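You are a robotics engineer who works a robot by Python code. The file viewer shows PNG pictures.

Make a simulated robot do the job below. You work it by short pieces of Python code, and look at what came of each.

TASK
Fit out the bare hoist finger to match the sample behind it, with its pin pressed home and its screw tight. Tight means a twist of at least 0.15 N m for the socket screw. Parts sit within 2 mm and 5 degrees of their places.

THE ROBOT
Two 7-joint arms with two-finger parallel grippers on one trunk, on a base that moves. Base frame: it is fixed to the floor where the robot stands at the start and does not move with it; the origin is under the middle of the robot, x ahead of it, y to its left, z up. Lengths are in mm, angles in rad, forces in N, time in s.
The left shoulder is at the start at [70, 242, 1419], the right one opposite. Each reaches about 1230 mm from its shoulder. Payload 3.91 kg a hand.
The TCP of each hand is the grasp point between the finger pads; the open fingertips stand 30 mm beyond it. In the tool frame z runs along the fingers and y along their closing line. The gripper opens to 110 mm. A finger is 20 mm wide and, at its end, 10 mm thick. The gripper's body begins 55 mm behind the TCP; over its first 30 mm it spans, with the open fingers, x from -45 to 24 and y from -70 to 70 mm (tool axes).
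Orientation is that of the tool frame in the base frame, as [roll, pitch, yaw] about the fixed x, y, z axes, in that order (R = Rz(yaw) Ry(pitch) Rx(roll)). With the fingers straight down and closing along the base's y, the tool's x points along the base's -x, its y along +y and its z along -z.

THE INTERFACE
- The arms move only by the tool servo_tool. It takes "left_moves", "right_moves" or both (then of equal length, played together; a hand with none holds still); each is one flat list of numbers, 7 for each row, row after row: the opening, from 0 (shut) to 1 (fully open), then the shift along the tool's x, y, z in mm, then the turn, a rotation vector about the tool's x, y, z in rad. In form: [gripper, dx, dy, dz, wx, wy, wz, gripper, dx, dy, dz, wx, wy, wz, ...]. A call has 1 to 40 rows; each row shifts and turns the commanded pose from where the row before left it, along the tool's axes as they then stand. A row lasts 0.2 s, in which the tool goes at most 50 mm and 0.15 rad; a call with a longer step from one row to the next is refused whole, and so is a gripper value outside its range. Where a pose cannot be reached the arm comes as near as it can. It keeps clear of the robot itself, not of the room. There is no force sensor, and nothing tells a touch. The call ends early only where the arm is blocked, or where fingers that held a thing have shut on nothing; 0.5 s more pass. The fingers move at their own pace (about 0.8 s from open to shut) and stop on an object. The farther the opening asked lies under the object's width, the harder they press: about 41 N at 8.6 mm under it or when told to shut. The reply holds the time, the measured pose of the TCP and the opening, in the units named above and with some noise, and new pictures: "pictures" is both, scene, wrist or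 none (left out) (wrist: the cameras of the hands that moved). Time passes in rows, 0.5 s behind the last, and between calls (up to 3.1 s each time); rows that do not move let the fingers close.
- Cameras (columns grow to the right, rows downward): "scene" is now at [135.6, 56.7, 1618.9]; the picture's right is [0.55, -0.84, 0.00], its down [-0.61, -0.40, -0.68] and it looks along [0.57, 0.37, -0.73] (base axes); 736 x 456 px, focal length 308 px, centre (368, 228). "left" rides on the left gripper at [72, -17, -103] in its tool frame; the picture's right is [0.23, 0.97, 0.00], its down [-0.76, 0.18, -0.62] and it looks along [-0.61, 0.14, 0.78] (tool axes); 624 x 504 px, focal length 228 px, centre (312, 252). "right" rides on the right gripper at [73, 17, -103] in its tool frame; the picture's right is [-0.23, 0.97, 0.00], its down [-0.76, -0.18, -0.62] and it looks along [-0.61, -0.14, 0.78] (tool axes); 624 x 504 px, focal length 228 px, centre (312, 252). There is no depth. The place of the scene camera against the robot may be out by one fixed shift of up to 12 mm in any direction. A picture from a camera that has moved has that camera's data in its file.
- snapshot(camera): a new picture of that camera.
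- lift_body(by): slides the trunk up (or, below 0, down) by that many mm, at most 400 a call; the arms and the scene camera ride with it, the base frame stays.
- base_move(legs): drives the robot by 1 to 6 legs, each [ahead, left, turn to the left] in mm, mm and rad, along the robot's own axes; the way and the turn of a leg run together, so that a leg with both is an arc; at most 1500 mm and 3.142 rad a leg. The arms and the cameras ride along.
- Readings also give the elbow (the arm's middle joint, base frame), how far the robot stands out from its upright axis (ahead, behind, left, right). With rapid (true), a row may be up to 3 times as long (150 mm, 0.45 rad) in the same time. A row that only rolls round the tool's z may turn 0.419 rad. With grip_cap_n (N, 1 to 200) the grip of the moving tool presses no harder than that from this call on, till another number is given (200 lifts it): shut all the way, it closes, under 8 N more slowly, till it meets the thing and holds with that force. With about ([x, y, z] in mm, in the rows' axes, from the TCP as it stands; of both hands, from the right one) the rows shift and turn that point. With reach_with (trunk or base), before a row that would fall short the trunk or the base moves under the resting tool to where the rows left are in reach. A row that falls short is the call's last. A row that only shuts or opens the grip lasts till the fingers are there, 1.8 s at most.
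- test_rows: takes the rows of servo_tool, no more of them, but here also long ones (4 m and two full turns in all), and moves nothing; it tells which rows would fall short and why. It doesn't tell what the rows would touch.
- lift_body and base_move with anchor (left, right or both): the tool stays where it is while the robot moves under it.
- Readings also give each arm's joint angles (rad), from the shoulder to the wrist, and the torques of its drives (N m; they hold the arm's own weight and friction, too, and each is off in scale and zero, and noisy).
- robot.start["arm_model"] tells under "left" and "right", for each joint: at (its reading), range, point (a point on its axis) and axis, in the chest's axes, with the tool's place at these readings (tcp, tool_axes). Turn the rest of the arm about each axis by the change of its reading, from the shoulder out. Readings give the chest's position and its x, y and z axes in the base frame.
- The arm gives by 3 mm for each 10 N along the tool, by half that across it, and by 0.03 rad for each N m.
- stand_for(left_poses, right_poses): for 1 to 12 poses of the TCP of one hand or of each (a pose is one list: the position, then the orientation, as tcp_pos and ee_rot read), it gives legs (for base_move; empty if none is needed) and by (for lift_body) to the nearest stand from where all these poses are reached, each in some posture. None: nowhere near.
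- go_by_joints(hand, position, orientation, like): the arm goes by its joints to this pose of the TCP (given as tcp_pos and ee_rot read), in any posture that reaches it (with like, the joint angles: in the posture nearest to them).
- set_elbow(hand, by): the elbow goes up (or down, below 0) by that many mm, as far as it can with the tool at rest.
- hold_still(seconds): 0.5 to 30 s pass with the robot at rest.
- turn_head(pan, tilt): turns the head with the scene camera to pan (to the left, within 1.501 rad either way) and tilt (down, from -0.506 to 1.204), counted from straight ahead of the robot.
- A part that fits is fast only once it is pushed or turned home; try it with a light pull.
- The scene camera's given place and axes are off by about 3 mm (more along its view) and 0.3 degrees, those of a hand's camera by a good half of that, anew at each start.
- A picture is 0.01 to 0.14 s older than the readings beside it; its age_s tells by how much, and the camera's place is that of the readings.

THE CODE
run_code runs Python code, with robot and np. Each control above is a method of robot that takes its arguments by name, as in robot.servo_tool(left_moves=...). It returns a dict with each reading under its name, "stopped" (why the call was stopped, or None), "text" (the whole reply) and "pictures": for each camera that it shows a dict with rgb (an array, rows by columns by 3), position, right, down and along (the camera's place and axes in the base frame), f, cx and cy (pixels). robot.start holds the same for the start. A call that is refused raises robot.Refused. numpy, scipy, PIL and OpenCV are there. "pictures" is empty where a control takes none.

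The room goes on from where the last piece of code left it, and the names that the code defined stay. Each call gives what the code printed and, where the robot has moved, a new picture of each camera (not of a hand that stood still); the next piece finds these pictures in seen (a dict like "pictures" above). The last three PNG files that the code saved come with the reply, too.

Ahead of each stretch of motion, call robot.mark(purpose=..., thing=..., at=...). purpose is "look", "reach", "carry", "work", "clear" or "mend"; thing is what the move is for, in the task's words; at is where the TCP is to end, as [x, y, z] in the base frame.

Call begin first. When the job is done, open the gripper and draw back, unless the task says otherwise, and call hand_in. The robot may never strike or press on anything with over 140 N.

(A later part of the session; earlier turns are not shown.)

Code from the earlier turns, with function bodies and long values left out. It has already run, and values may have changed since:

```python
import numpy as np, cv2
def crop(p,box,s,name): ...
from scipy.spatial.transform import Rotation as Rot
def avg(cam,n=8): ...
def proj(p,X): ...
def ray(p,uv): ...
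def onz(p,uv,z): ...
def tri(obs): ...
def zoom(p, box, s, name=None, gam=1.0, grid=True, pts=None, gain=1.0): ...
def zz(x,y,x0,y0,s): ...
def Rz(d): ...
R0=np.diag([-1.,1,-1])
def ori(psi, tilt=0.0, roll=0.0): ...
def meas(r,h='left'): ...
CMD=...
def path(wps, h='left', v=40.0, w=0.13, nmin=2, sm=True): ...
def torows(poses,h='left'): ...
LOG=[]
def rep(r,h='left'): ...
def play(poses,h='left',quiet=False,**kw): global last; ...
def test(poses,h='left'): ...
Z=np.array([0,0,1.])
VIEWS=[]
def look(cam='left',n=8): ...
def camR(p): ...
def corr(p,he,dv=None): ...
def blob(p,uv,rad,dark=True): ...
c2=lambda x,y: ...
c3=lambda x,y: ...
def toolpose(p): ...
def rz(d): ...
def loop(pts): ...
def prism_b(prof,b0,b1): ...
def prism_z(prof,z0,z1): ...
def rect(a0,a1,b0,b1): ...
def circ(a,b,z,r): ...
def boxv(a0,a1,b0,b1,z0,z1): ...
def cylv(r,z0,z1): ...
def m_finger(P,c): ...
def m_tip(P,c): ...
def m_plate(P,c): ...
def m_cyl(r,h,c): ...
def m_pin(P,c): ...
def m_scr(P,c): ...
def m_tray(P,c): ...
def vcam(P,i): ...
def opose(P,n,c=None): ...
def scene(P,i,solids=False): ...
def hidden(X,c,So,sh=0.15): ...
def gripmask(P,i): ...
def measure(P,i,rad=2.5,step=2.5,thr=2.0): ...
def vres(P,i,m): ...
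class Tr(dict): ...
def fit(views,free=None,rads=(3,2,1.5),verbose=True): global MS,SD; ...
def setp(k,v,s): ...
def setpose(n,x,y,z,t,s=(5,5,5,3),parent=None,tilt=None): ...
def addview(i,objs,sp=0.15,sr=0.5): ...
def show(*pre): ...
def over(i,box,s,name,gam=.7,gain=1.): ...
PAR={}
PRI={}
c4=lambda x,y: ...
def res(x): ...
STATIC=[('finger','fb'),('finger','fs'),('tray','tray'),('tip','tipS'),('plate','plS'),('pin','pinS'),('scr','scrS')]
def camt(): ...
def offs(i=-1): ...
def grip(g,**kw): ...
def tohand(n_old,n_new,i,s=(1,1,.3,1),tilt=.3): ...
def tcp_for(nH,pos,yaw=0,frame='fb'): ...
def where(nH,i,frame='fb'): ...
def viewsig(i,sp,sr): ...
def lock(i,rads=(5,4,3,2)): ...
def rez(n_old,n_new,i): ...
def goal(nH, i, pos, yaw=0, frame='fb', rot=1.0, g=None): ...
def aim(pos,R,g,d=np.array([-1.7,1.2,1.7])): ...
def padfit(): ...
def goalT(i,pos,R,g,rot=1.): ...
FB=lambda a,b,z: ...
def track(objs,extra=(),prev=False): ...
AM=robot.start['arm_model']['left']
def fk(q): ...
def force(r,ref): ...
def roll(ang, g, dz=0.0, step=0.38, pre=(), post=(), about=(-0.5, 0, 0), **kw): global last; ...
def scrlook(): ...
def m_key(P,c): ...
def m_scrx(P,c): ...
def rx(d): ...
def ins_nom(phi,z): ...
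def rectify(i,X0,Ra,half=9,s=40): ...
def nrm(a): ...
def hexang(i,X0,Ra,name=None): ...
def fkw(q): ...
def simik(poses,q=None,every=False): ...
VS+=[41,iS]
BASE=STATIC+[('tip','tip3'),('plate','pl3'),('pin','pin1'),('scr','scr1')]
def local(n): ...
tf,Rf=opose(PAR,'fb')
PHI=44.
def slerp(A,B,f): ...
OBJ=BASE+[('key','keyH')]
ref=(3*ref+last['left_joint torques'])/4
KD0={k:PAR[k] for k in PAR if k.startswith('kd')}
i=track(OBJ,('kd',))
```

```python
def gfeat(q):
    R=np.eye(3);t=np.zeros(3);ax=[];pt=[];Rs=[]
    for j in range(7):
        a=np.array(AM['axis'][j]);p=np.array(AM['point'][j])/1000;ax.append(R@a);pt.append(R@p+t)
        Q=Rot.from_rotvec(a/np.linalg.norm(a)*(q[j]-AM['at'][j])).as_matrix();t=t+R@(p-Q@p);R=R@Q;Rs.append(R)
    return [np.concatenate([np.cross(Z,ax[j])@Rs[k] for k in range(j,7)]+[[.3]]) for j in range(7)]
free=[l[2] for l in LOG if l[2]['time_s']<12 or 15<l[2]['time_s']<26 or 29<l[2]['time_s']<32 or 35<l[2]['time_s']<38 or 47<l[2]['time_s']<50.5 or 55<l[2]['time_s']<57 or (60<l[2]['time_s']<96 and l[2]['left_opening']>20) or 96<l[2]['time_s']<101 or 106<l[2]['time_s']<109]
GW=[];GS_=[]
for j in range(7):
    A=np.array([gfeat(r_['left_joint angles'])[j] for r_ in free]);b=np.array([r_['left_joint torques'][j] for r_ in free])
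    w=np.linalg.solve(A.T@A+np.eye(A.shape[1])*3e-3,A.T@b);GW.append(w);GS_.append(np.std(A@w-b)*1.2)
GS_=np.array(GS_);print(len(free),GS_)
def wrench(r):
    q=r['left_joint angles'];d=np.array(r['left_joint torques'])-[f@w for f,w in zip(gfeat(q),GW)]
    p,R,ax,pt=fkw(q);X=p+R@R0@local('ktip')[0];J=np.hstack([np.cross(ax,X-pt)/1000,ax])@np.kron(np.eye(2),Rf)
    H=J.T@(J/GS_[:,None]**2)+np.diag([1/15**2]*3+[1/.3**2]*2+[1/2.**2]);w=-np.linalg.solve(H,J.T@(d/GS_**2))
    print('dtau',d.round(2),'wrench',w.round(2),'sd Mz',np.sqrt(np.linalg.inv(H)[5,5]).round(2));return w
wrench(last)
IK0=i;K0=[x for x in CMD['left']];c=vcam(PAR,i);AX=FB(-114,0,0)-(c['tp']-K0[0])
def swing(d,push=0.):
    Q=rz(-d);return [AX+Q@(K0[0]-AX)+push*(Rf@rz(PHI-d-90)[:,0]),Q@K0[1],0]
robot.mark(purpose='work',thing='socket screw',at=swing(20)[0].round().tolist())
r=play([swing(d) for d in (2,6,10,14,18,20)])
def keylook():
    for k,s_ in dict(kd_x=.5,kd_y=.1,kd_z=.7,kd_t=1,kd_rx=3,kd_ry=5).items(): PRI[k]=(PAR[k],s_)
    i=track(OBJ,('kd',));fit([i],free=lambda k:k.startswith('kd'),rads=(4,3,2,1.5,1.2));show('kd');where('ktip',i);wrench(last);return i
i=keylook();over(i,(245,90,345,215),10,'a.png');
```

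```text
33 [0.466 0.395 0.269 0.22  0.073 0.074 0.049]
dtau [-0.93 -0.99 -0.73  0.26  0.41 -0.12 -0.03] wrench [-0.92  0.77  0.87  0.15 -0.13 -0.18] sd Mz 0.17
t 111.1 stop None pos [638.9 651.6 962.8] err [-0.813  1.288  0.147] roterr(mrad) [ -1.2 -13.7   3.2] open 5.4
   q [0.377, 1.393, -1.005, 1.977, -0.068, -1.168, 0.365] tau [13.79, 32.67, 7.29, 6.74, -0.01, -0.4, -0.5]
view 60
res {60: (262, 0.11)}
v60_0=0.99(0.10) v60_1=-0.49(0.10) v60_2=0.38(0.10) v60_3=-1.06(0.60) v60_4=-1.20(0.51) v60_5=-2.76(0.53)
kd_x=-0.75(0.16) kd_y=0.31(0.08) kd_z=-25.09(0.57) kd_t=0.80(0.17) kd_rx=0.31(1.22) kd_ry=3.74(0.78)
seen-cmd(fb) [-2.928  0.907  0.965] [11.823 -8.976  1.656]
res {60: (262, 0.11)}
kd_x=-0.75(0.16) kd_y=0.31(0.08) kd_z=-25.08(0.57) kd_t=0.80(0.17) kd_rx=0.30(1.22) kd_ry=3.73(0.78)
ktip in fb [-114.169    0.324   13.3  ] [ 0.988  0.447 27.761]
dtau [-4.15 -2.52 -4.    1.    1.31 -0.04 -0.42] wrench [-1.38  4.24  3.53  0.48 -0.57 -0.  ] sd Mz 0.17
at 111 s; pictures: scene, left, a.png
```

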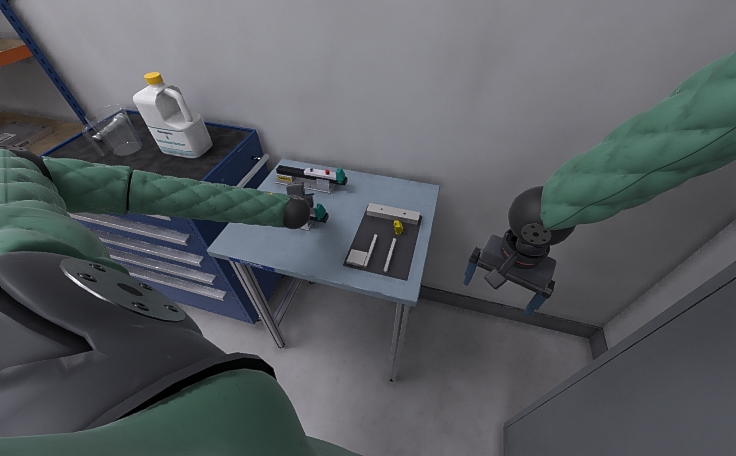

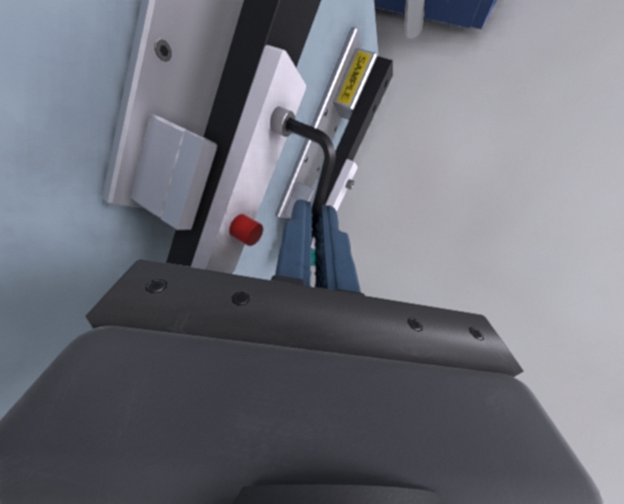

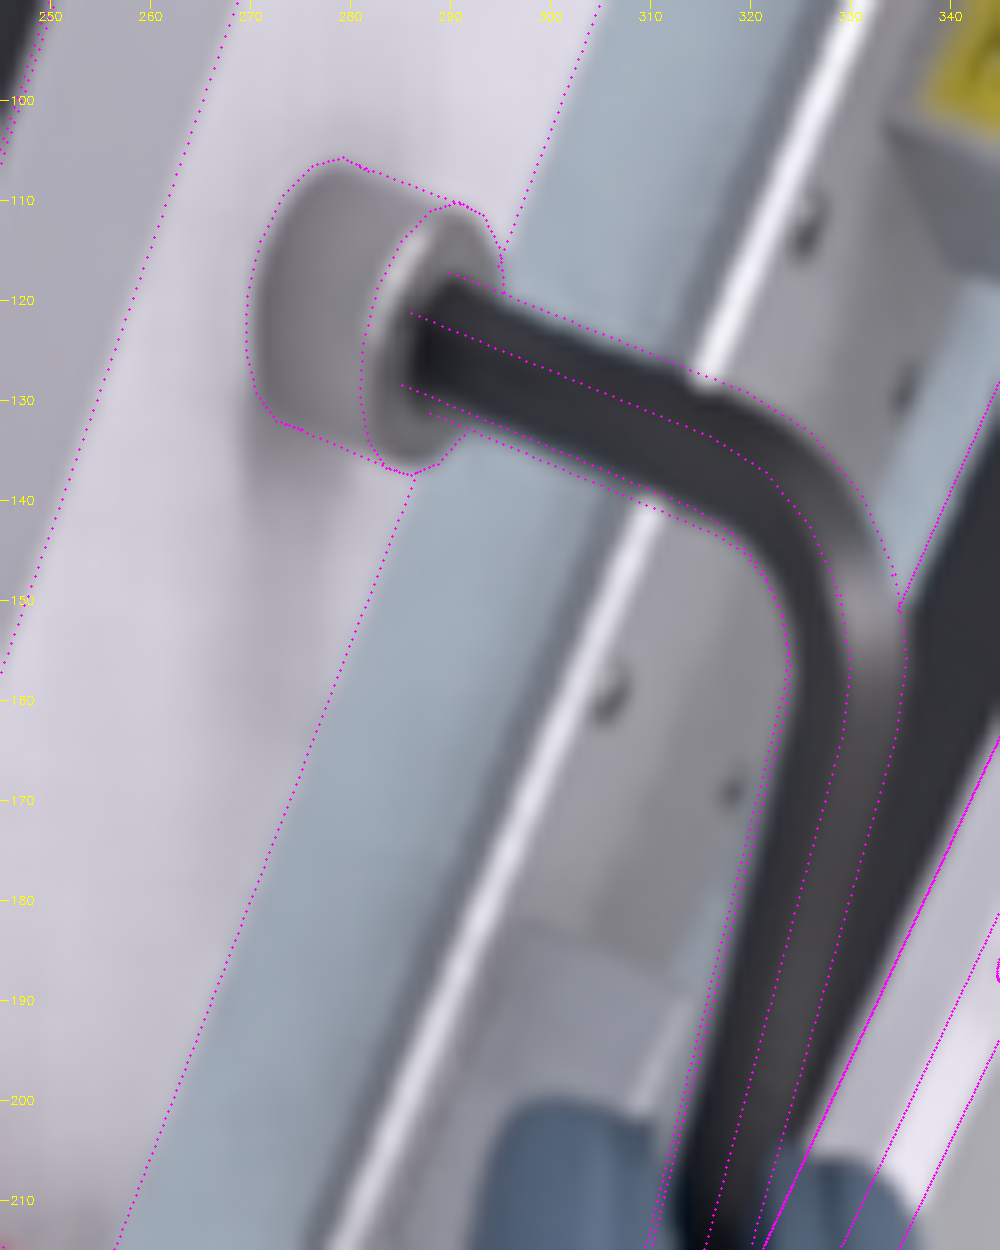

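```python
def wrench2(r,my=(0.1,.12)):
    q=r['left_joint angles'];d=np.array(r['left_joint torques'])-[f@w for f,w in zip(gfeat(q),GW)]
    p,R,ax,pt=fkw(q);X=p+R@R0@local('kd')[0];T=p+R@R0@local('ktip')[0];J=-np.hstack([np.cross(ax,X-pt)/1000,ax])@np.kron(np.eye(2),R)
    sg=np.array([1.,1.,.7,.6,.15,.15,.05]);pw=1/np.array([15,15,15,.2,my[1],1])**2;m0=np.array([0,0,0,0,my[0],0])
    H=J.T@(J/sg[:,None]**2)+np.diag(pw);w=np.linalg.solve(H,J.T@(d/sg**2)+pw*m0)
    a=np.concatenate([np.cross(Z,(X-T)/1000)@R,Z@R]);print('wrench at grip (tool axes)',w.round(2),'twist on screw %.2f +- %.2f'%(a@w,np.sqrt(a@np.linalg.solve(H,a))),'resid',(J@w-d).round(2))
wrench2(last)
r=play([swing(d) for d in (22,24)])
i=keylook();wrench2(last);over(i,(245,90,345,215),10,'a.png');
```

```text
wrench at grip (tool axes) [-2.46  5.74  2.92 -0.13  0.04 -0.41] twist on screw 0.48 +- 0.13 resid [-0.85  0.92 -0.59 -0.   -0.14  0.07  0.01]
t 111.9 stop None pos [636.1 650.6 964.8] err [-0.062  1.205  2.147] roterr(mrad) [ -3.5 -13.4   6. ] open 5.4
   q [0.367, 1.415, -1.011, 1.984, -0.098, -1.103, 0.365] tau [12.76, 34.44, 6.45, 6.09, -0.16, -0.86, -0.59]
view 61
res {61: (283, 0.12)}
v61_0=0.55(0.09) v61_1=0.82(0.10) v61_2=0.76(0.10) v61_3=-1.95(0.59) v61_4=0.08(0.48) v61_5=-2.26(0.48)
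kd_x=-0.85(0.16) kd_y=0.35(0.08) kd_z=-24.81(0.58) kd_t=1.29(0.16) kd_rx=0.38(1.18) kd_ry=4.08(0.76)
seen-cmd(fb) [-2.899  1.523  0.932] [10.566 -8.679  5.205]
res {61: (282, 0.12)}
kd_x=-0.85(0.16) kd_y=0.36(0.08) kd_z=-24.80(0.58) kd_t=1.30(0.16) kd_rx=0.39(1.18) kd_ry=4.04(0.76)
ktip in fb [-114.069    0.119   13.262] [ 1.093  0.217 24.488]
dtau [-4.3  -1.33 -4.57  0.38  1.16 -0.5  -0.51] wrench [ 0.07  5.49  3.27  0.25 -0.74 -0.01] sd Mz 0.17
wrench at grip (tool axes) [-4.28  5.34  4.02 -0.06  0.04 -0.5 ] twist on screw 0.55 +- 0.13 resid [-1.02  1.29 -0.25 -0.02 -0.1   0.1   0.01]
at 112 s; pictures: scene, left, a.png
```

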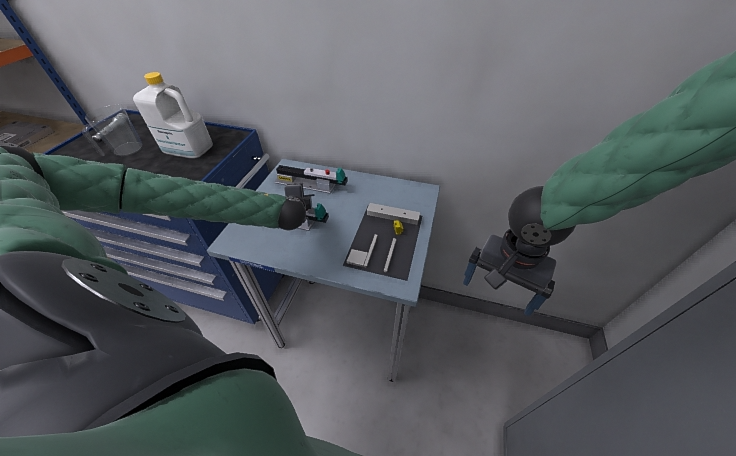

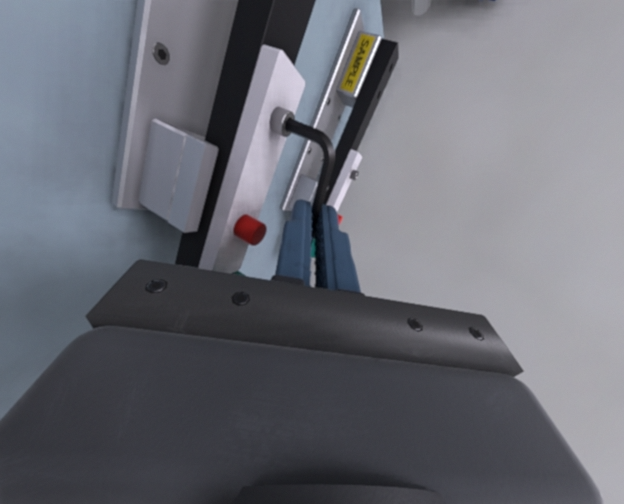

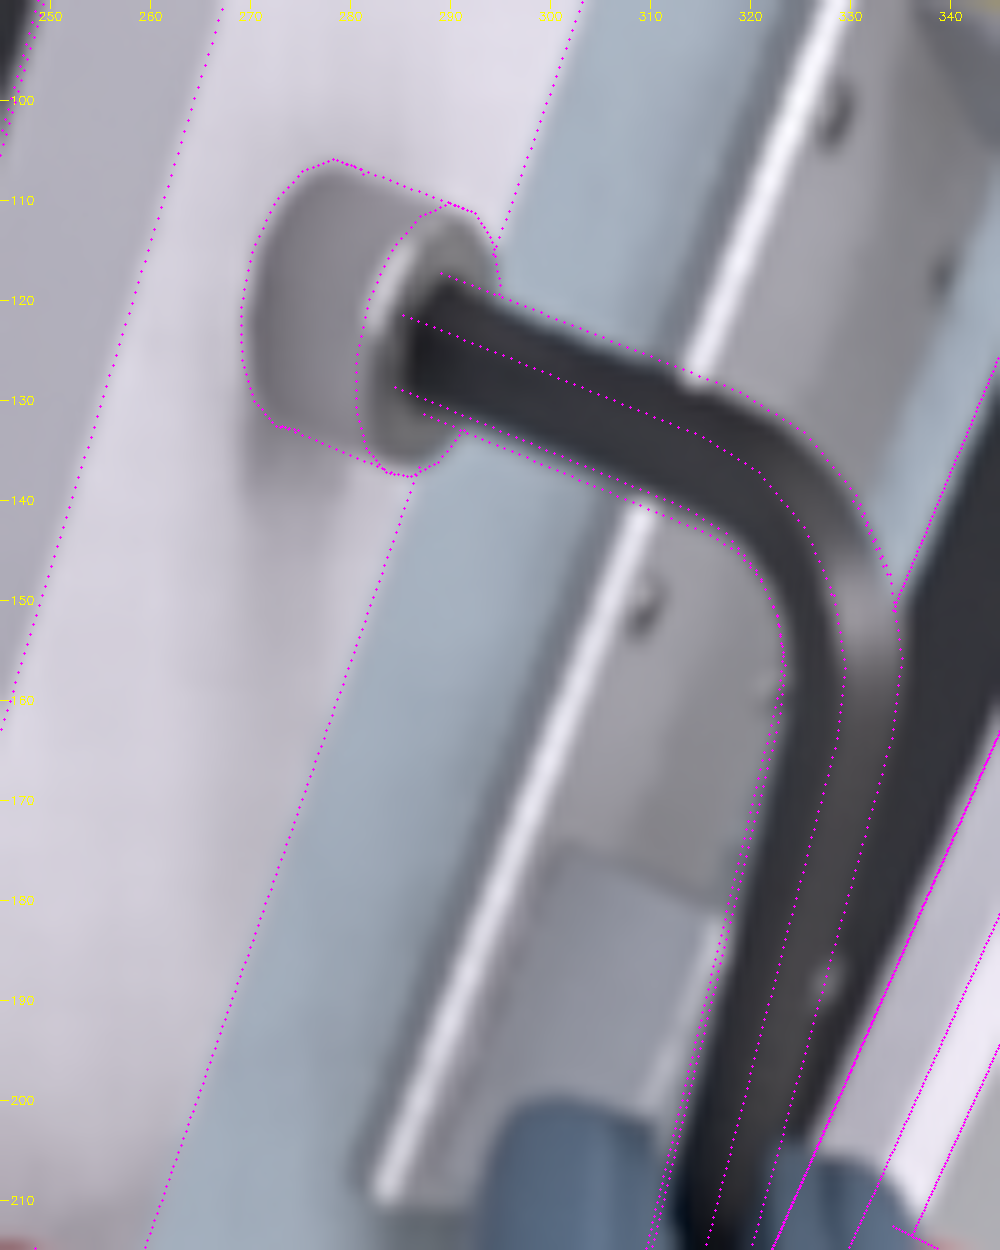

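```python
PAR['kd_t']=-0.1;PAR['kd_rx']=-0.2;PAR['kd_ry']=3.6
dfree=Rf@np.array([-1.9,-1.0,0.8]);Qfree=Rot.from_rotvec(Rf@np.array([1,2,-.6])*1e-3).as_matrix()
def kaim(pos,yaw):
    p,R=tcp_for('ktip',pos,yaw);return [p-dfree,Qfree.T@R,0]
robot.mark(purpose='clear',thing='socket screw',at=kaim((-114,0,28),24.5)[0].round().tolist())
r=play(path([kaim((-114.1,0.1,13.6),24.4)],sm=False))
i=keylook();wrench2(last,(0,.12))
```

```text
t 112.5 stop None pos [638.2 652.1 963.8] err [-0.67   0.67   0.471] roterr(mrad) [-0.9 -1.6 -0.5] open 5.3
   q [0.367, 1.415, -1.005, 1.981, -0.077, -1.1, 0.38] tau [15.95, 37.79, 9.37, 3.73, -0.8, -1.06, -0.23]
view 62
res {62: (274, 0.13)}
v62_0=-0.33(0.09) v62_1=0.63(0.10) v62_2=1.14(0.10) v62_3=-1.28(0.59) v62_4=-1.91(0.49) v62_5=-3.27(0.48)
kd_x=-0.92(0.18) kd_y=0.39(0.08) kd_z=-24.67(0.58) kd_t=0.50(0.18) kd_rx=0.66(1.27) kd_ry=4.65(0.80)
seen-cmd(fb) [-2.237 -0.868  0.799] [ 0.468 -2.281 -3.135]
res {62: (276, 0.14)}
kd_x=-0.90(0.18) kd_y=0.37(0.08) kd_z=-24.72(0.57) kd_t=0.46(0.18) kd_rx=0.72(1.27) kd_ry=4.71(0.79)
ktip in fb [-114.064   -0.234   13.471] [ 0.776 -0.004 25.515]
dtau [-1.25  2.04 -1.74 -1.93  0.52 -0.71 -0.15] wrench [3.76 1.41 0.99 0.18 0.01 0.04] sd Mz 0.16
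wrench at grip (tool axes) [-4.06  1.   -0.57 -0.07 -0.01 -0.15] twist on screw 0.06 +- 0.13 resid [-0.78 -0.15  0.1  -0.02 -0.06 -0.    0.  ]
at 112 s; pictures: scene
```

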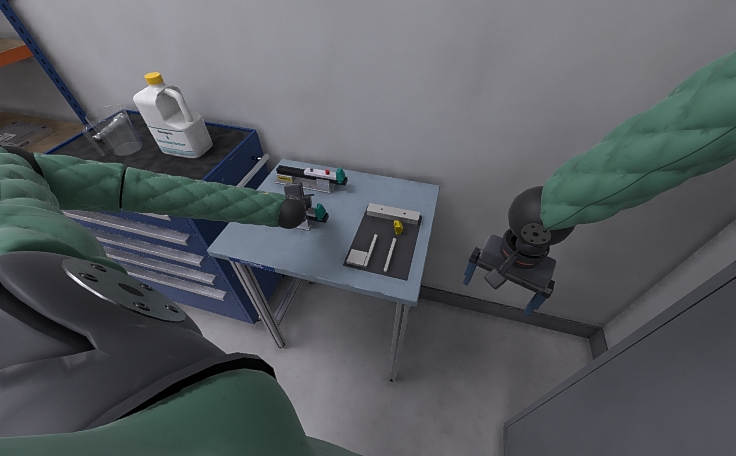

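```python
c0=CMD['left'];sh=-0.6*c0[1][:,0]
r=play([[c0[0]+sh+h*Z,c0[1],0] for h in (1,3,6,10,15)])
i=keylook();wrench2(last,(0,.12))
setp('scr1_z',10,2);setp('pin1_z',10,2);VS+=[i];viewsig(i,.8,2)
setpose('kd0',KD0['kd_x'],KD0['kd_y'],KD0['kd_z'],KD0['kd_t'],s=(.3,.1,.15,.3),parent='hand');setp('kd0_rx',KD0['kd_rx'],.7);setp('kd0_ry',KD0['kd_ry'],.5)
setpose('keyH0',-47,0,0,0,s=(0,0,0,0),parent='kd0');setp('keyH0_rx',30,0);setp('keyH0_ry',0,0);VIEWS[55]['objs']=BASE+[('key','keyH0')]
fit(VS,rads=(1.5,1.2));show('scr1','scrS','S_','pin1','pinS','pl3','tip3','tipS','kd_')
over(i,(170,60,370,270),6,'a.png');
```

```text
t 113.8 stop None pos [636.8 654.8 973.2] err [-2.444  3.838 -5.15 ] roterr(mrad) [-15.2  -3.   13.2] open 5.4
   q [0.37, 1.431, -0.997, 2.0, -0.054, -1.108, 0.382] tau [29.01, 36.46, 20.68, 10.43, -3.93, 0.25, -0.56]
view 63
res {63: (177, 0.15)}
v63_0=0.65(0.17) v63_1=-1.89(0.14) v63_2=1.05(0.20) v63_3=0.72(0.89) v63_4=0.76(0.74) v63_5=2.57(0.67)
kd_x=-0.64(0.10) kd_y=0.38(0.07) kd_z=-24.79(0.57) kd_t=1.21(0.13) kd_rx=3.04(0.52) kd_ry=1.23(0.50)
seen-cmd(fb) [-4.035 -1.646 -4.315] [ -3.503 -13.618  13.634]
res {63: (178, 0.14)}
kd_x=-0.65(0.10) kd_y=0.38(0.07) kd_z=-24.80(0.56) kd_t=1.22(0.13) kd_rx=3.03(0.52) kd_ry=1.21(0.50)
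ktip in fb [-114.708    2.098   20.869] [ 3.211 -2.493 23.902]
dtau [12.03  0.69  9.51  4.9  -2.61  0.59 -0.48] wrench [ -8.72  -4.84 -14.76   0.65  -0.17  -0.42] sd Mz 0.17
wrench at grip (tool axes) [  8.23 -12.34   6.9   -0.19  -0.06  -0.45] twist on screw 0.17 +- 0.13 resid [-1.94  0.74 -0.43 -0.06 -0.2   0.07  0.02]
res {0: (423, 0.1), 2: (532, 0.15), 3: (683, 0.09), 4: (466, 0.1), 5: (488, 0.11), 6: (468, 0.1), 7: (196, 0.1), 8: (202, 0.11), 9: (221, 0.13), 10: (264, 0.14), 11: (250, 0.14), 12: (440, 0.08), 13: (436, 0.08), 14: (208, 0.15), 15: (271, 0.12), 19: (312, 0.09), 20: (279, 0.14), 33: (298, 0.15), 34: (234, 0.14), 41: (418, 0.2), 52: (303, 0.14), 53: (244, 0.09), 55: (274, 0.1), 63: (178, 0.15)}
scr1_x=-113.99(0.03) scr1_y=0.02(0.03) scr1_z=10.09(0.10) scr1_t=0.00(0.00)
scrS_x=-64.00(0.03) scrS_y=-0.00(0.03) scrS_z=10.21(0.09) scrS_t=0.00(0.00)
S_r=6.61(0.02) S_h=7.42(0.09)
pin1_x=-50.01(0.05) pin1_y=-0.00(0.05) pin1_z=10.82(1.08) pin1_t=0.00(0.00)
pinS_x=0.00(0.03) pinS_y=0.00(0.03) pinS_z=10.84(1.08) pinS_t=0.00(0.00)
pl3_x=-50.13(0.07) pl3_y=0.13(0.04) pl3_z=-0.02(0.03) pl3_t=-0.29(0.03)
tip3_x=0.43(0.08) tip3_y=0.28(0.05) tip3_z=-11.28(0.05) tip3_t=-0.10(0.17)
tipS_x=-0.01(0.03) tipS_y=-0.01(0.03) tipS_z=-11.34(0.09) tipS_t=0.00(0.01)
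kd_x=-0.66(0.14) kd_y=0.38(0.08) kd_z=-24.83(0.59) kd_t=1.17(0.14) kd_rx=3.00(0.54) kd_ry=1.21(0.52)
at 114 s; pictures: scene, left, a.png
```

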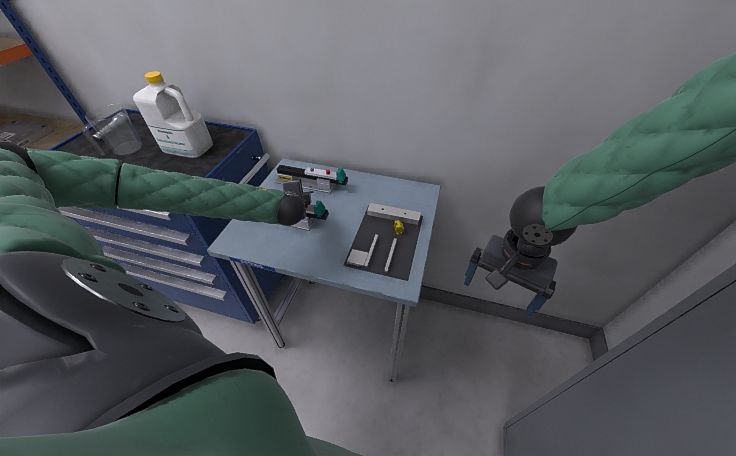

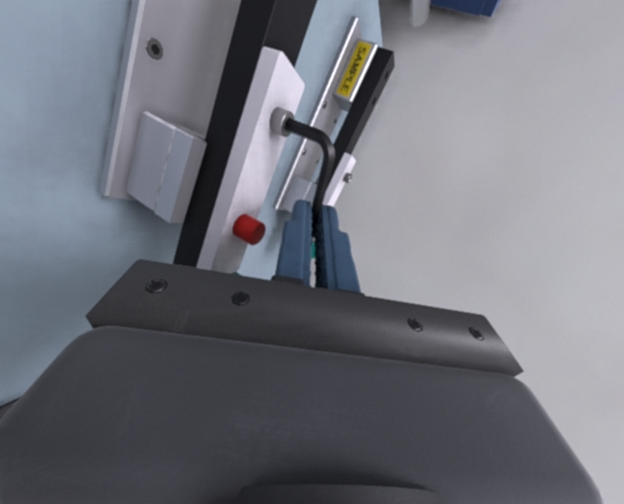

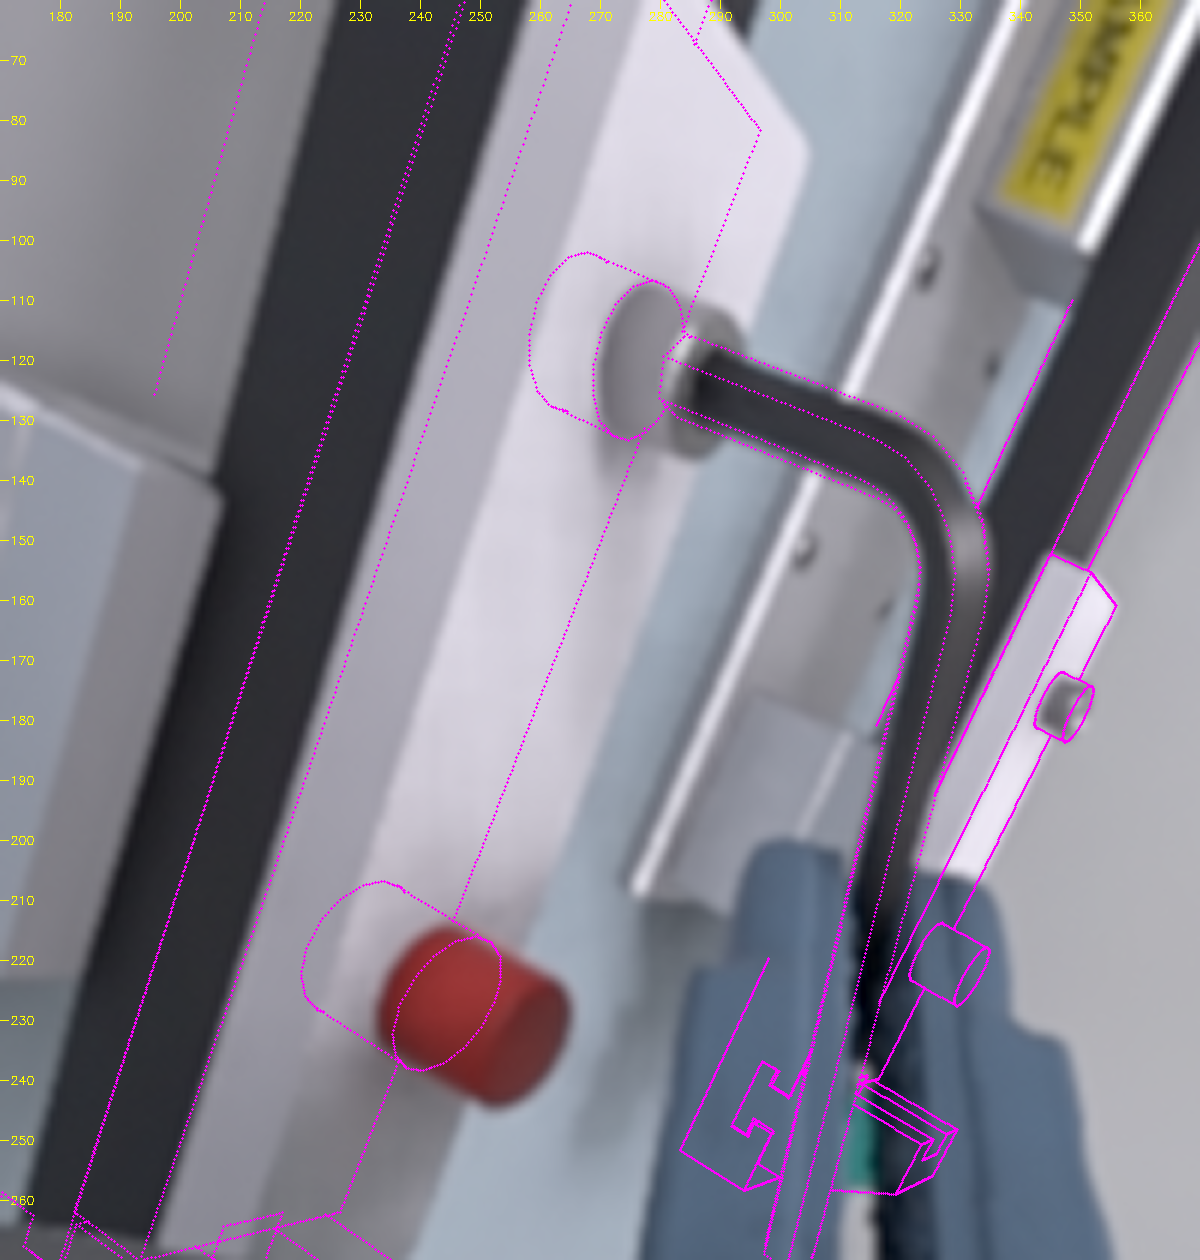

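```python
VS.remove(63)
for k in ('pin1_z','pinS_z'): setp(k,10,.5)
print(PAR['N_h'],PAR['pin0_z'])
PAR['N_h']=13.37;PAR['pin0_z']=22.78
fit(VS,rads=(1.5,1.2,1.2));show('scr1','scrS','S_','N_','pin1','pinS','pl3','tip3','fb')
setpose('fm',0,0,0,0,s=(4,4,10,3),parent='fb',tilt=5)
setpose('fmc',-114,0,8,0,s=(4,4,10,3),parent='fb',tilt=5);setpose('fm',114,0,0,0,s=(0,0,0,0),parent='fmc');setp('fm_rx',0,0);setp('fm_ry',0,0)
for a,b in (('tip3','tipm'),('pl3','plm'),('pin1','pinm'),('scr1','scrm')): setpose(b,*[PAR[a+'_'+k] for k in 'xyzt'],s=(0,0,0,0),parent='fm')
MOV=[('finger','fm')]+STATIC[1:]+[('tip','tipm'),('plate','plm'),('pin','pinm'),('scr','scrm'),('key','keyH')]
VIEWS[63]['objs']=MOV
PAR.update(fmc_x=-114.2,fmc_y=2.6,fmc_z=7.6,fmc_rx=2.,fmc_ry=-2.,fmc_t=-0.5)
fr=lambda i:(lambda k:k.startswith(('v%d_'%i,'fmc')))
fit([63],free=lambda k:k.startswith('fmc'),rads=(5,4,3,2));fit([63],free=fr(63),rads=(2,1.5,1.2));show('fmc','v63');where('ktip',63,'fm')
t,R=opose(PAR,'fm');tf,Rf=opose(PAR,'fb')
for a in (22,-64,-212,-240,-258): print(a,Rf.T@(t+R@np.array([a,0,-20.])-tf))
over(63,(0,0,624,330),2,'a.png');zoom(avg('scene'),(240,155,360,240),10,'b.png',.7);zoom(VIEWS[40],(380,0,570,150),7,'c.png',.6);
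c=vcam(PAR,51);print([Rf.T@(onz(c,uv,tf[2])-tf) for uv in ((133,7),(193,74))])
```

```text
12.635811967393044 23.615588958472987
res {0: (432, 0.1), 2: (536, 0.15), 3: (689, 0.09), 4: (466, 0.1), 5: (484, 0.11), 6: (468, 0.1), 7: (196, 0.1), 8: (199, 0.11), 9: (220, 0.13), 10: (263, 0.14), 11: (254, 0.13), 12: (440, 0.08), 13: (436, 0.08), 14: (205, 0.15), 15: (268, 0.13), 19: (321, 0.1), 20: (278, 0.14), 33: (312, 0.14), 34: (233, 0.14), 41: (422, 0.19), 52: (309, 0.14), 53: (244, 0.09), 55: (280, 0.1)}
scr1_x=-113.99(0.03) scr1_y=0.02(0.03) scr1_z=10.08(0.11) scr1_t=0.00(0.00)
scrS_x=-64.00(0.03) scrS_y=0.00(0.03) scrS_z=10.15(0.10) scrS_t=0.00(0.00)
S_r=6.61(0.02) S_h=7.49(0.10)
N_r=7.83(0.02) N_h=13.59(0.07)
pin1_x=-50.00(0.05) pin1_y=-0.02(0.05) pin1_z=9.86(0.08) pin1_t=0.00(0.00)
pinS_x=0.00(0.03) pinS_y=-0.00(0.03) pinS_z=9.88(0.07) pinS_t=0.00(0.00)
pl3_x=-50.11(0.07) pl3_y=0.13(0.04) pl3_z=-0.02(0.03) pl3_t=-0.29(0.03)
tip3_x=0.36(0.08) tip3_y=0.33(0.06) tip3_z=-11.28(0.05) tip3_t=-0.08(0.17)
fb_x=656.53(0.13) fb_y=592.97(0.13) fb_z=905.88(0.22) fb_t=-72.77(0.05)
res {63: (279, 0.13)}
res {63: (264, 0.12)}
fmc_x=-114.49(0.35) fmc_y=-0.06(0.52) fmc_z=7.18(0.34) fmc_t=-0.55(0.18) fmc_rx=0.34(0.16) fmc_ry=-2.88(0.14)
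v63_0=-0.08(0.54) v63_1=-0.64(0.51) v63_2=0.66(0.50) v63_3=0.49(1.10) v63_4=-0.67(1.48) v63_5=-0.98(1.47)
ktip in fm [-114.529    2.072   13.487] [ 3.521  0.405 24.143]
22 [22.343 -1.264 -5.96 ]
-64 [-63.545  -0.434 -10.283]
-212 [-211.351    0.995  -17.722]
-240 [-239.314    1.265  -19.129]
-258 [-257.29     1.439  -20.034]
[array([-240.988,    0.429,    0.   ]), array([-210.799,    0.465,    0.   ])]
at 114 s; pictures: a.png, b.png, c.png
```

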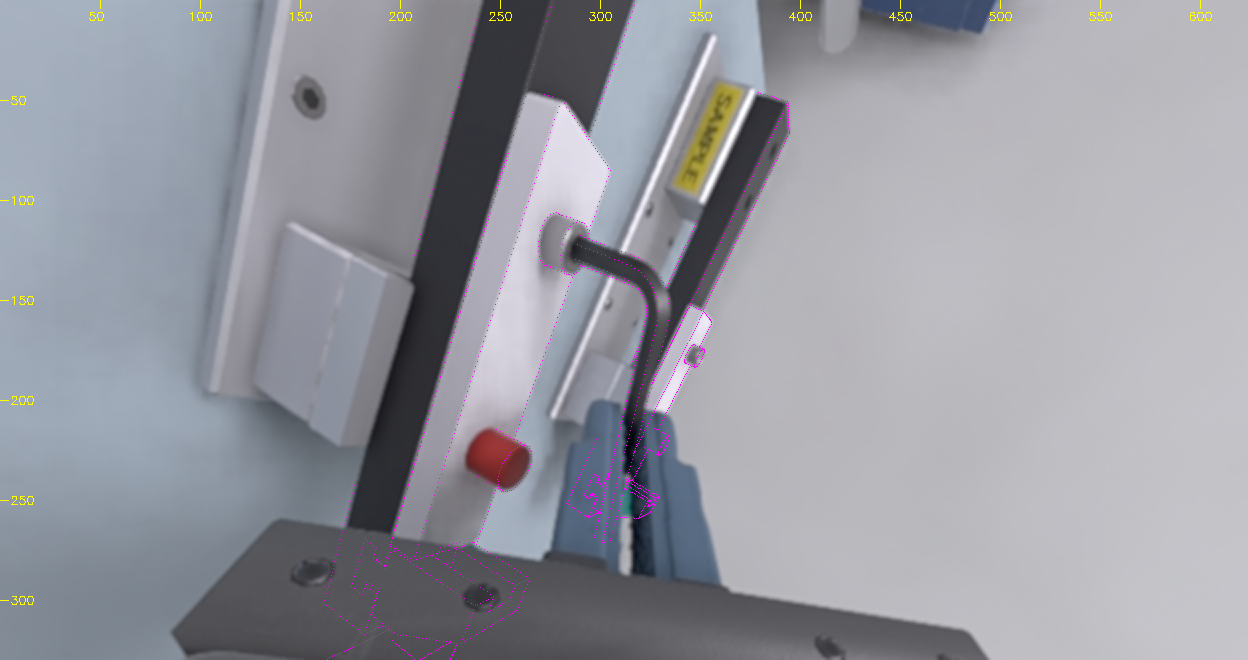

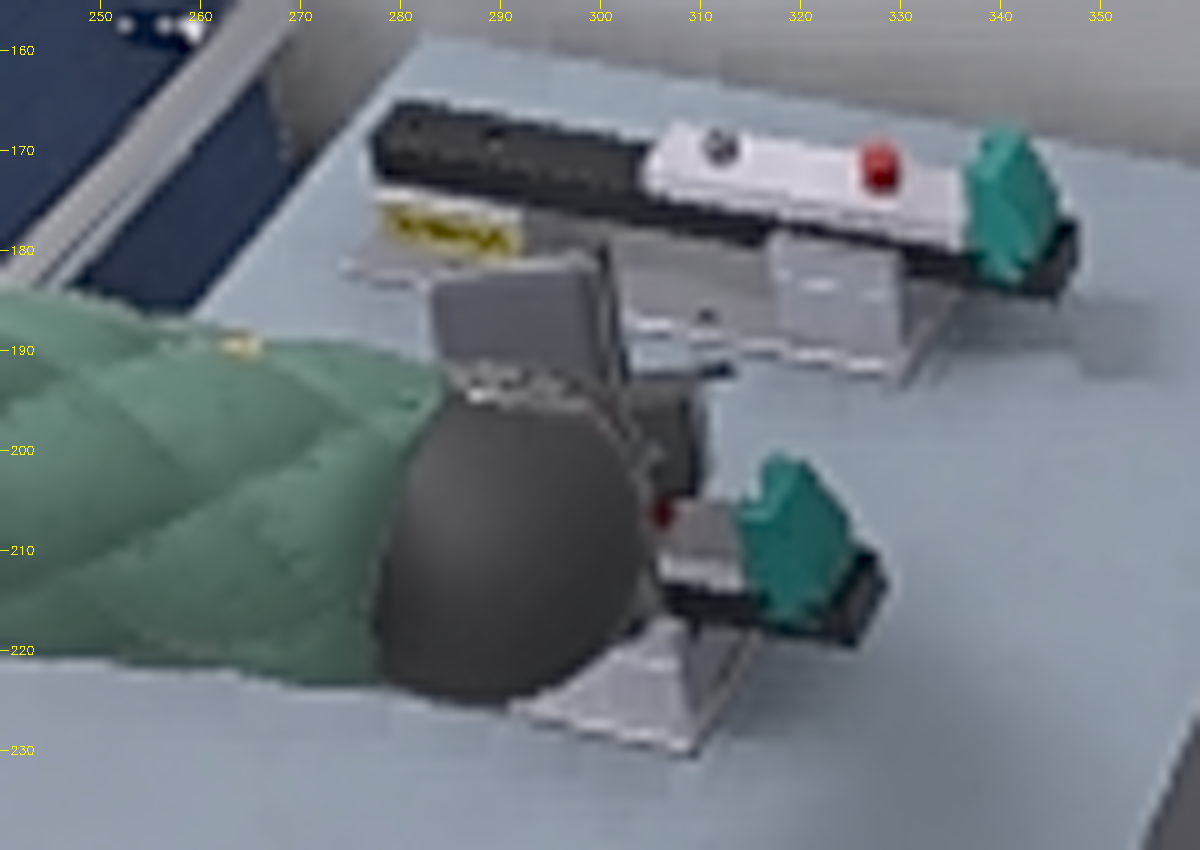

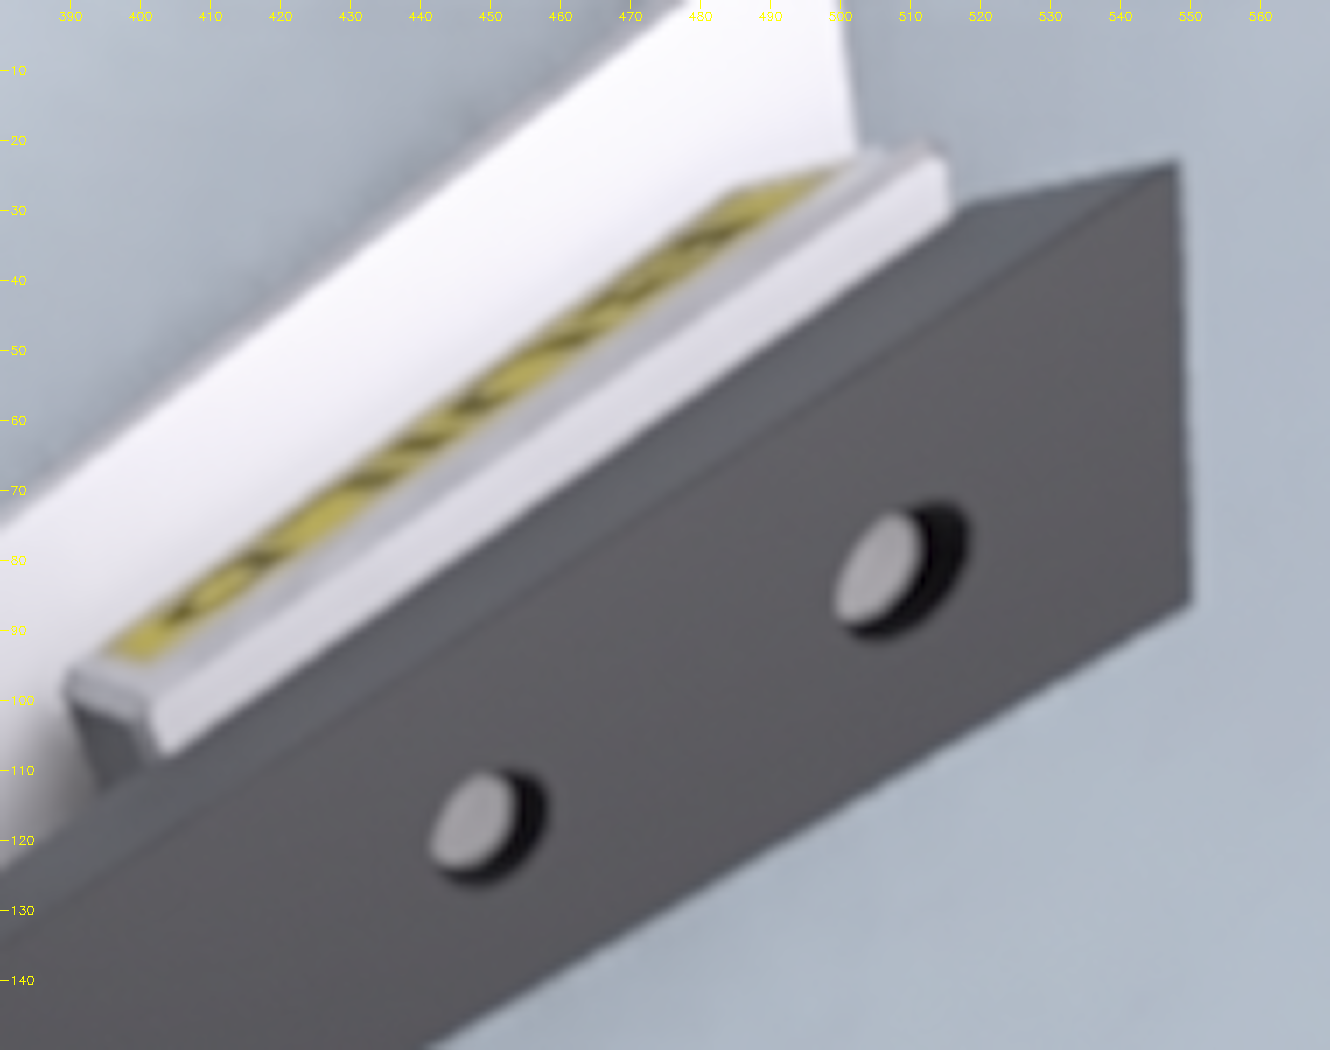

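```python
c0=CMD['left']
robot.mark(purpose='mend',thing='hoist finger',at=(c0[0]-14.5*Z).round().tolist())
r=play([[c0[0]-h*Z,c0[1],0] for h in (2,5,8,11,13,14.7)])
OBJ=MOV
PAR.update(fmc_x=-114,fmc_y=0,fmc_z=0,fmc_rx=0,fmc_ry=0,fmc_t=0)
for k,v,s_ in (('x',-114,1),('y',0,1),('z',0,2),('t',0,.5),('rx',0,1),('ry',0,1)): setp('fmc_'+k,v,s_)
def keylook2():
    for k,v,s_ in (('x',-.7,.5),('y',.3,.1),('z',-24.9,.7),('t',0,1),('rx',-.3,1),('ry',4,5)): setp('kd_'+k,v,s_)
    i=track(OBJ,('kd_','fmc'));where('ktip',i,'fm');wrench(last);wrench2(last,(0,.12));return i
i=keylook2();over(i,(170,60,370,270),6,'a.png');
```

```text
t 115.2 stop None pos [636.  650.7 964.1] err [-3.244 -0.262  0.45 ] roterr(mrad) [ 1.7 -4.7  6.7] open 5.3
   q [0.363, 1.412, -1.0, 1.984, -0.079, -1.112, 0.379] tau [18.98, 33.67, 12.17, 6.2, -1.44, 0.13, -0.21]
view 64
res {64: (277, 0.12)}
v64_0=0.06(0.52) v64_1=-0.34(0.52) v64_2=-0.05(0.51) v64_3=-0.22(1.09) v64_4=0.48(1.55) v64_5=-0.75(1.48)
kd_x=-0.86(0.14) kd_y=0.27(0.08) kd_z=-25.25(0.54) kd_t=0.25(0.16) kd_rx=0.24(0.81) kd_ry=3.14(0.66)
fmc_x=-113.20(0.35) fmc_y=0.07(0.49) fmc_z=0.05(0.35) fmc_t=-0.51(0.15) fmc_rx=0.06(0.16) fmc_ry=-0.20(0.11)
seen-cmd(fb) [-1.618 -1.696  1.347] [1.651 0.13  7.225]
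ktip in fm [-113.94     0.016   13.578] [ 0.537 -0.345 25.144]
dtau [ 1.74 -2.05  1.05  0.49 -0.12  0.48 -0.13] wrench [-3.14 -3.73  0.56  0.42 -0.33 -0.41] sd Mz 0.17
wrench at grip (tool axes) [ 2.81 -0.29 -1.71 -0.09 -0.04 -0.12] twist on screw -0.05 +- 0.13 resid [-0.76  0.69 -0.34 -0.01 -0.1   0.05  0.01]
at 115 s; pictures: scene, left, a.png
```

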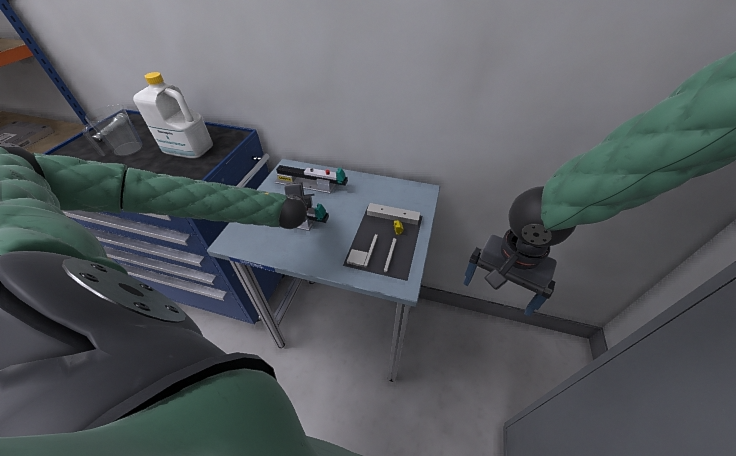

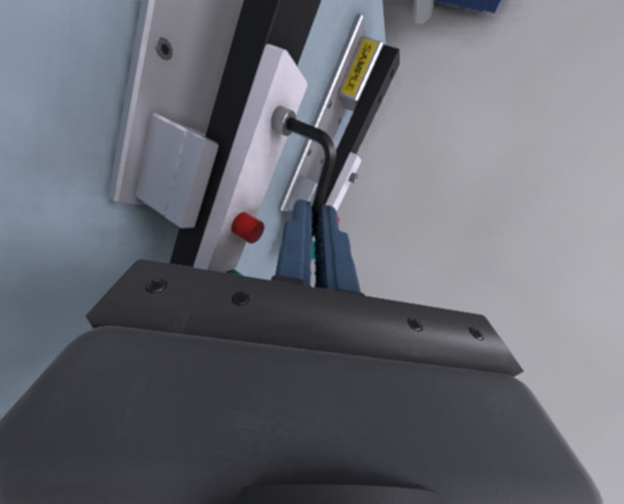

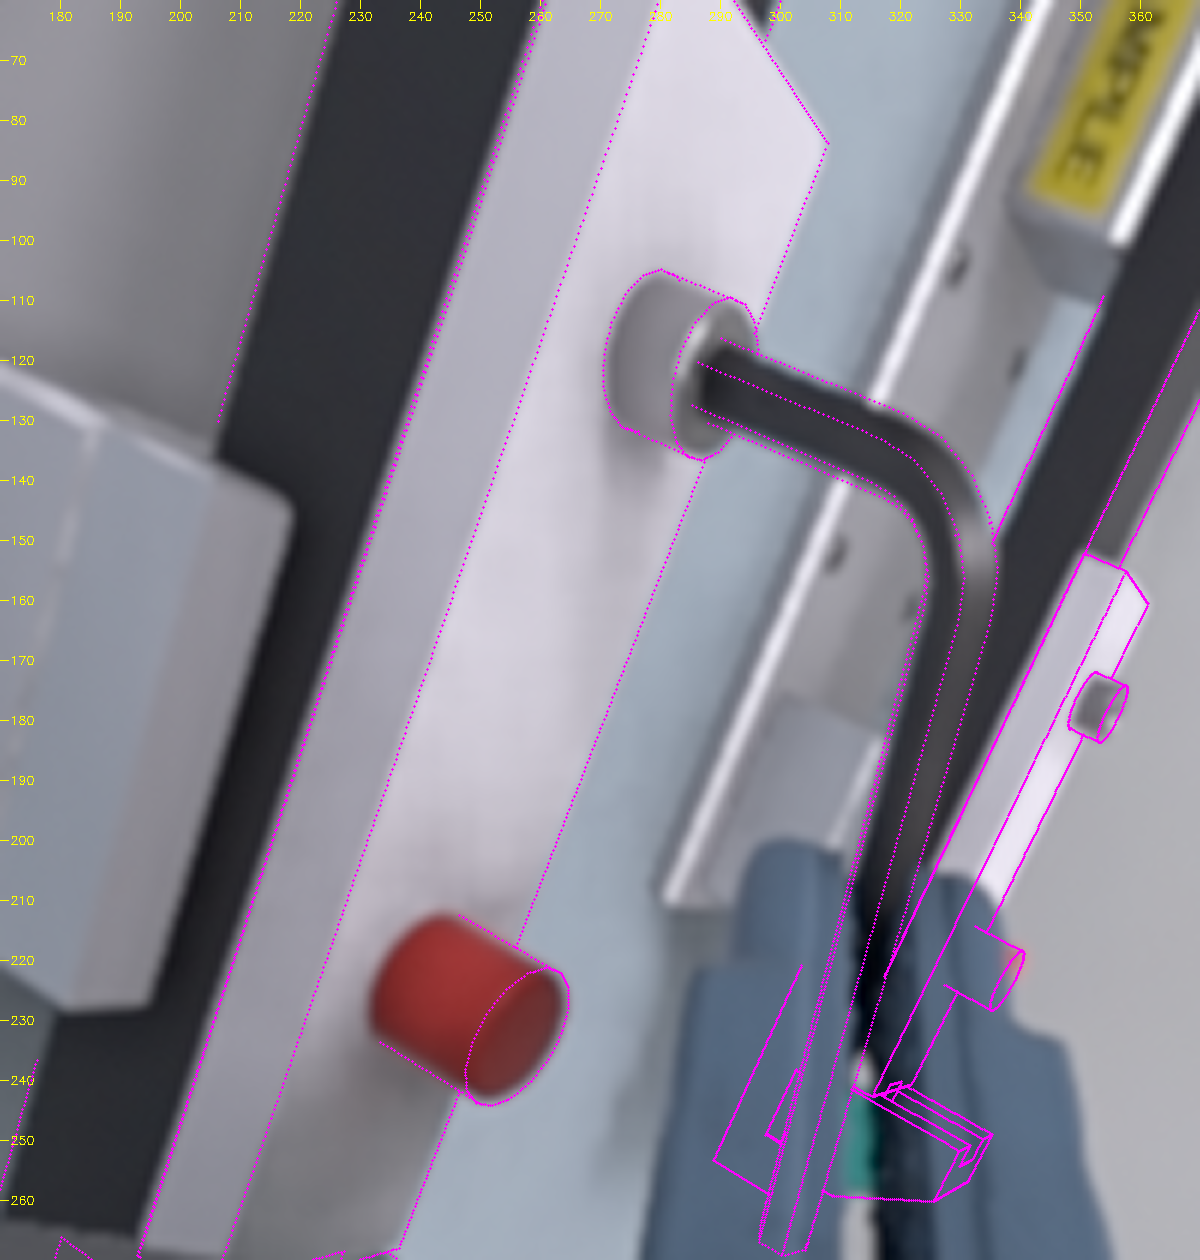

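```python
c=vcam(PAR,i);K1=[x for x in CMD['left']];tipw=opose(PAR,'ktip',c)[0];PIV=tipw+2*Z-(c['tp']-K1[0])
def kmove(yaw=0,pitch=0,rollk=0,d=(0,0,0)):
    # turns about the key's end: yaw about z, pitch>0 raises the long arm, roll about the long arm; d along long arm, across, up
    A=Rf@rz(24.6+yaw);Q=Rot.from_rotvec(A@np.radians([rollk,-pitch,0])).as_matrix()@rz(yaw)
    return [PIV+Q@(K1[0]-PIV)+A@np.array(d,float),Q@K1[1],0]
robot.mark(purpose='mend',thing='hex key',at=kmove(2.5,d=(0,0,12))[0].round().tolist())
r=play([kmove(1.2,d=(-.15,0,0)),kmove(2.5,d=(-.3,0,0))])
i=keylook2()
```

```text
t 115.9 stop None pos [639.5 651.6 963.2] err [-1.662 -0.237 -0.45 ] roterr(mrad) [3.1 3.  1.9] open 5.3
   q [0.37, 1.398, -0.995, 1.977, -0.058, -1.148, 0.374] tau [17.32, 36.52, 10.93, 4.47, -0.98, -0.55, -0.11]
view 65
res {65: (266, 0.11)}
v65_0=-0.04(0.53) v65_1=-0.99(0.51) v65_2=0.77(0.52) v65_3=0.34(1.12) v65_4=-0.57(1.57) v65_5=-1.22(1.49)
kd_x=-0.82(0.14) kd_y=0.24(0.08) kd_z=-25.46(0.53) kd_t=-0.11(0.16) kd_rx=0.18(0.82) kd_ry=3.30(0.67)
fmc_x=-113.64(0.35) fmc_y=0.35(0.49) fmc_z=-0.24(0.35) fmc_t=-0.37(0.18) fmc_rx=0.14(0.16) fmc_ry=-0.07(0.13)
seen-cmd(fb) [-1.578 -1.565  0.749] [-0.585  2.181  0.339]
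ktip in fm [-114.092    0.085   13.573] [ 0.213  0.07  27.07 ]
dtau [-0.49  1.15 -0.38 -1.24  0.34 -0.2  -0.03] wrench [ 2.19 -0.4   0.47  0.29  0.19  0.02] sd Mz 0.17
wrench at grip (tool axes) [-1.49  0.4  -1.63 -0.1   0.   -0.02] twist on screw -0.05 +- 0.13 resid [-0.31 -0.46 -0.25 -0.04 -0.08 -0.03  0.  ]
at 116 s; pictures: scene
```

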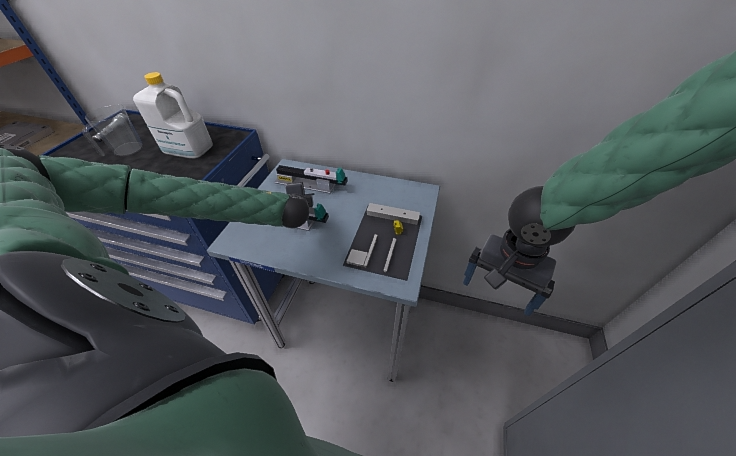

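```python
r=play([kmove(2.5,d=(-.2,0,h)) for h in (.7,1.6,2.6)])
i=keylook2()
```

```text
t 116.8 stop None pos [639.6 652.8 966.2] err [-1.632  1.034 -0.05 ] roterr(mrad) [0.2 1.8 3.8] open 5.3
   q [0.37, 1.4, -0.993, 1.981, -0.052, -1.147, 0.375] tau [20.18, 36.89, 12.47, 4.87, -1.56, -0.74, -0.27]
view 66
res {66: (274, 0.12)}
v66_0=0.28(0.53) v66_1=-0.08(0.51) v66_2=0.90(0.52) v66_3=1.05(1.13) v66_4=-0.75(1.57) v66_5=-0.67(1.49)
kd_x=-0.82(0.14) kd_y=0.24(0.08) kd_z=-25.44(0.53) kd_t=0.01(0.16) kd_rx=0.07(0.80) kd_ry=3.32(0.63)
fmc_x=-113.41(0.35) fmc_y=0.08(0.49) fmc_z=-0.01(0.35) fmc_t=-0.45(0.17) fmc_rx=0.06(0.16) fmc_ry=-0.07(0.13)
seen-cmd(fb) [-1.713 -1.605 -0.494] [-2.126 -1.914  1.84 ]
ktip in fm [-114.07     0.084   14.408] [ 0.044 -0.28  27.315]
dtau [ 2.41  1.55  1.16 -0.84 -0.24 -0.39 -0.19] wrench [ 0.78 -1.7  -2.09  0.36 -0.06 -0.25] sd Mz 0.17
wrench at grip (tool axes) [-0.93 -2.42 -0.25 -0.11 -0.03 -0.18] twist on screw -0.00 +- 0.13 resid [-1.29  0.25 -0.04 -0.01 -0.11  0.03  0.01]
at 117 s; pictures: scene
```

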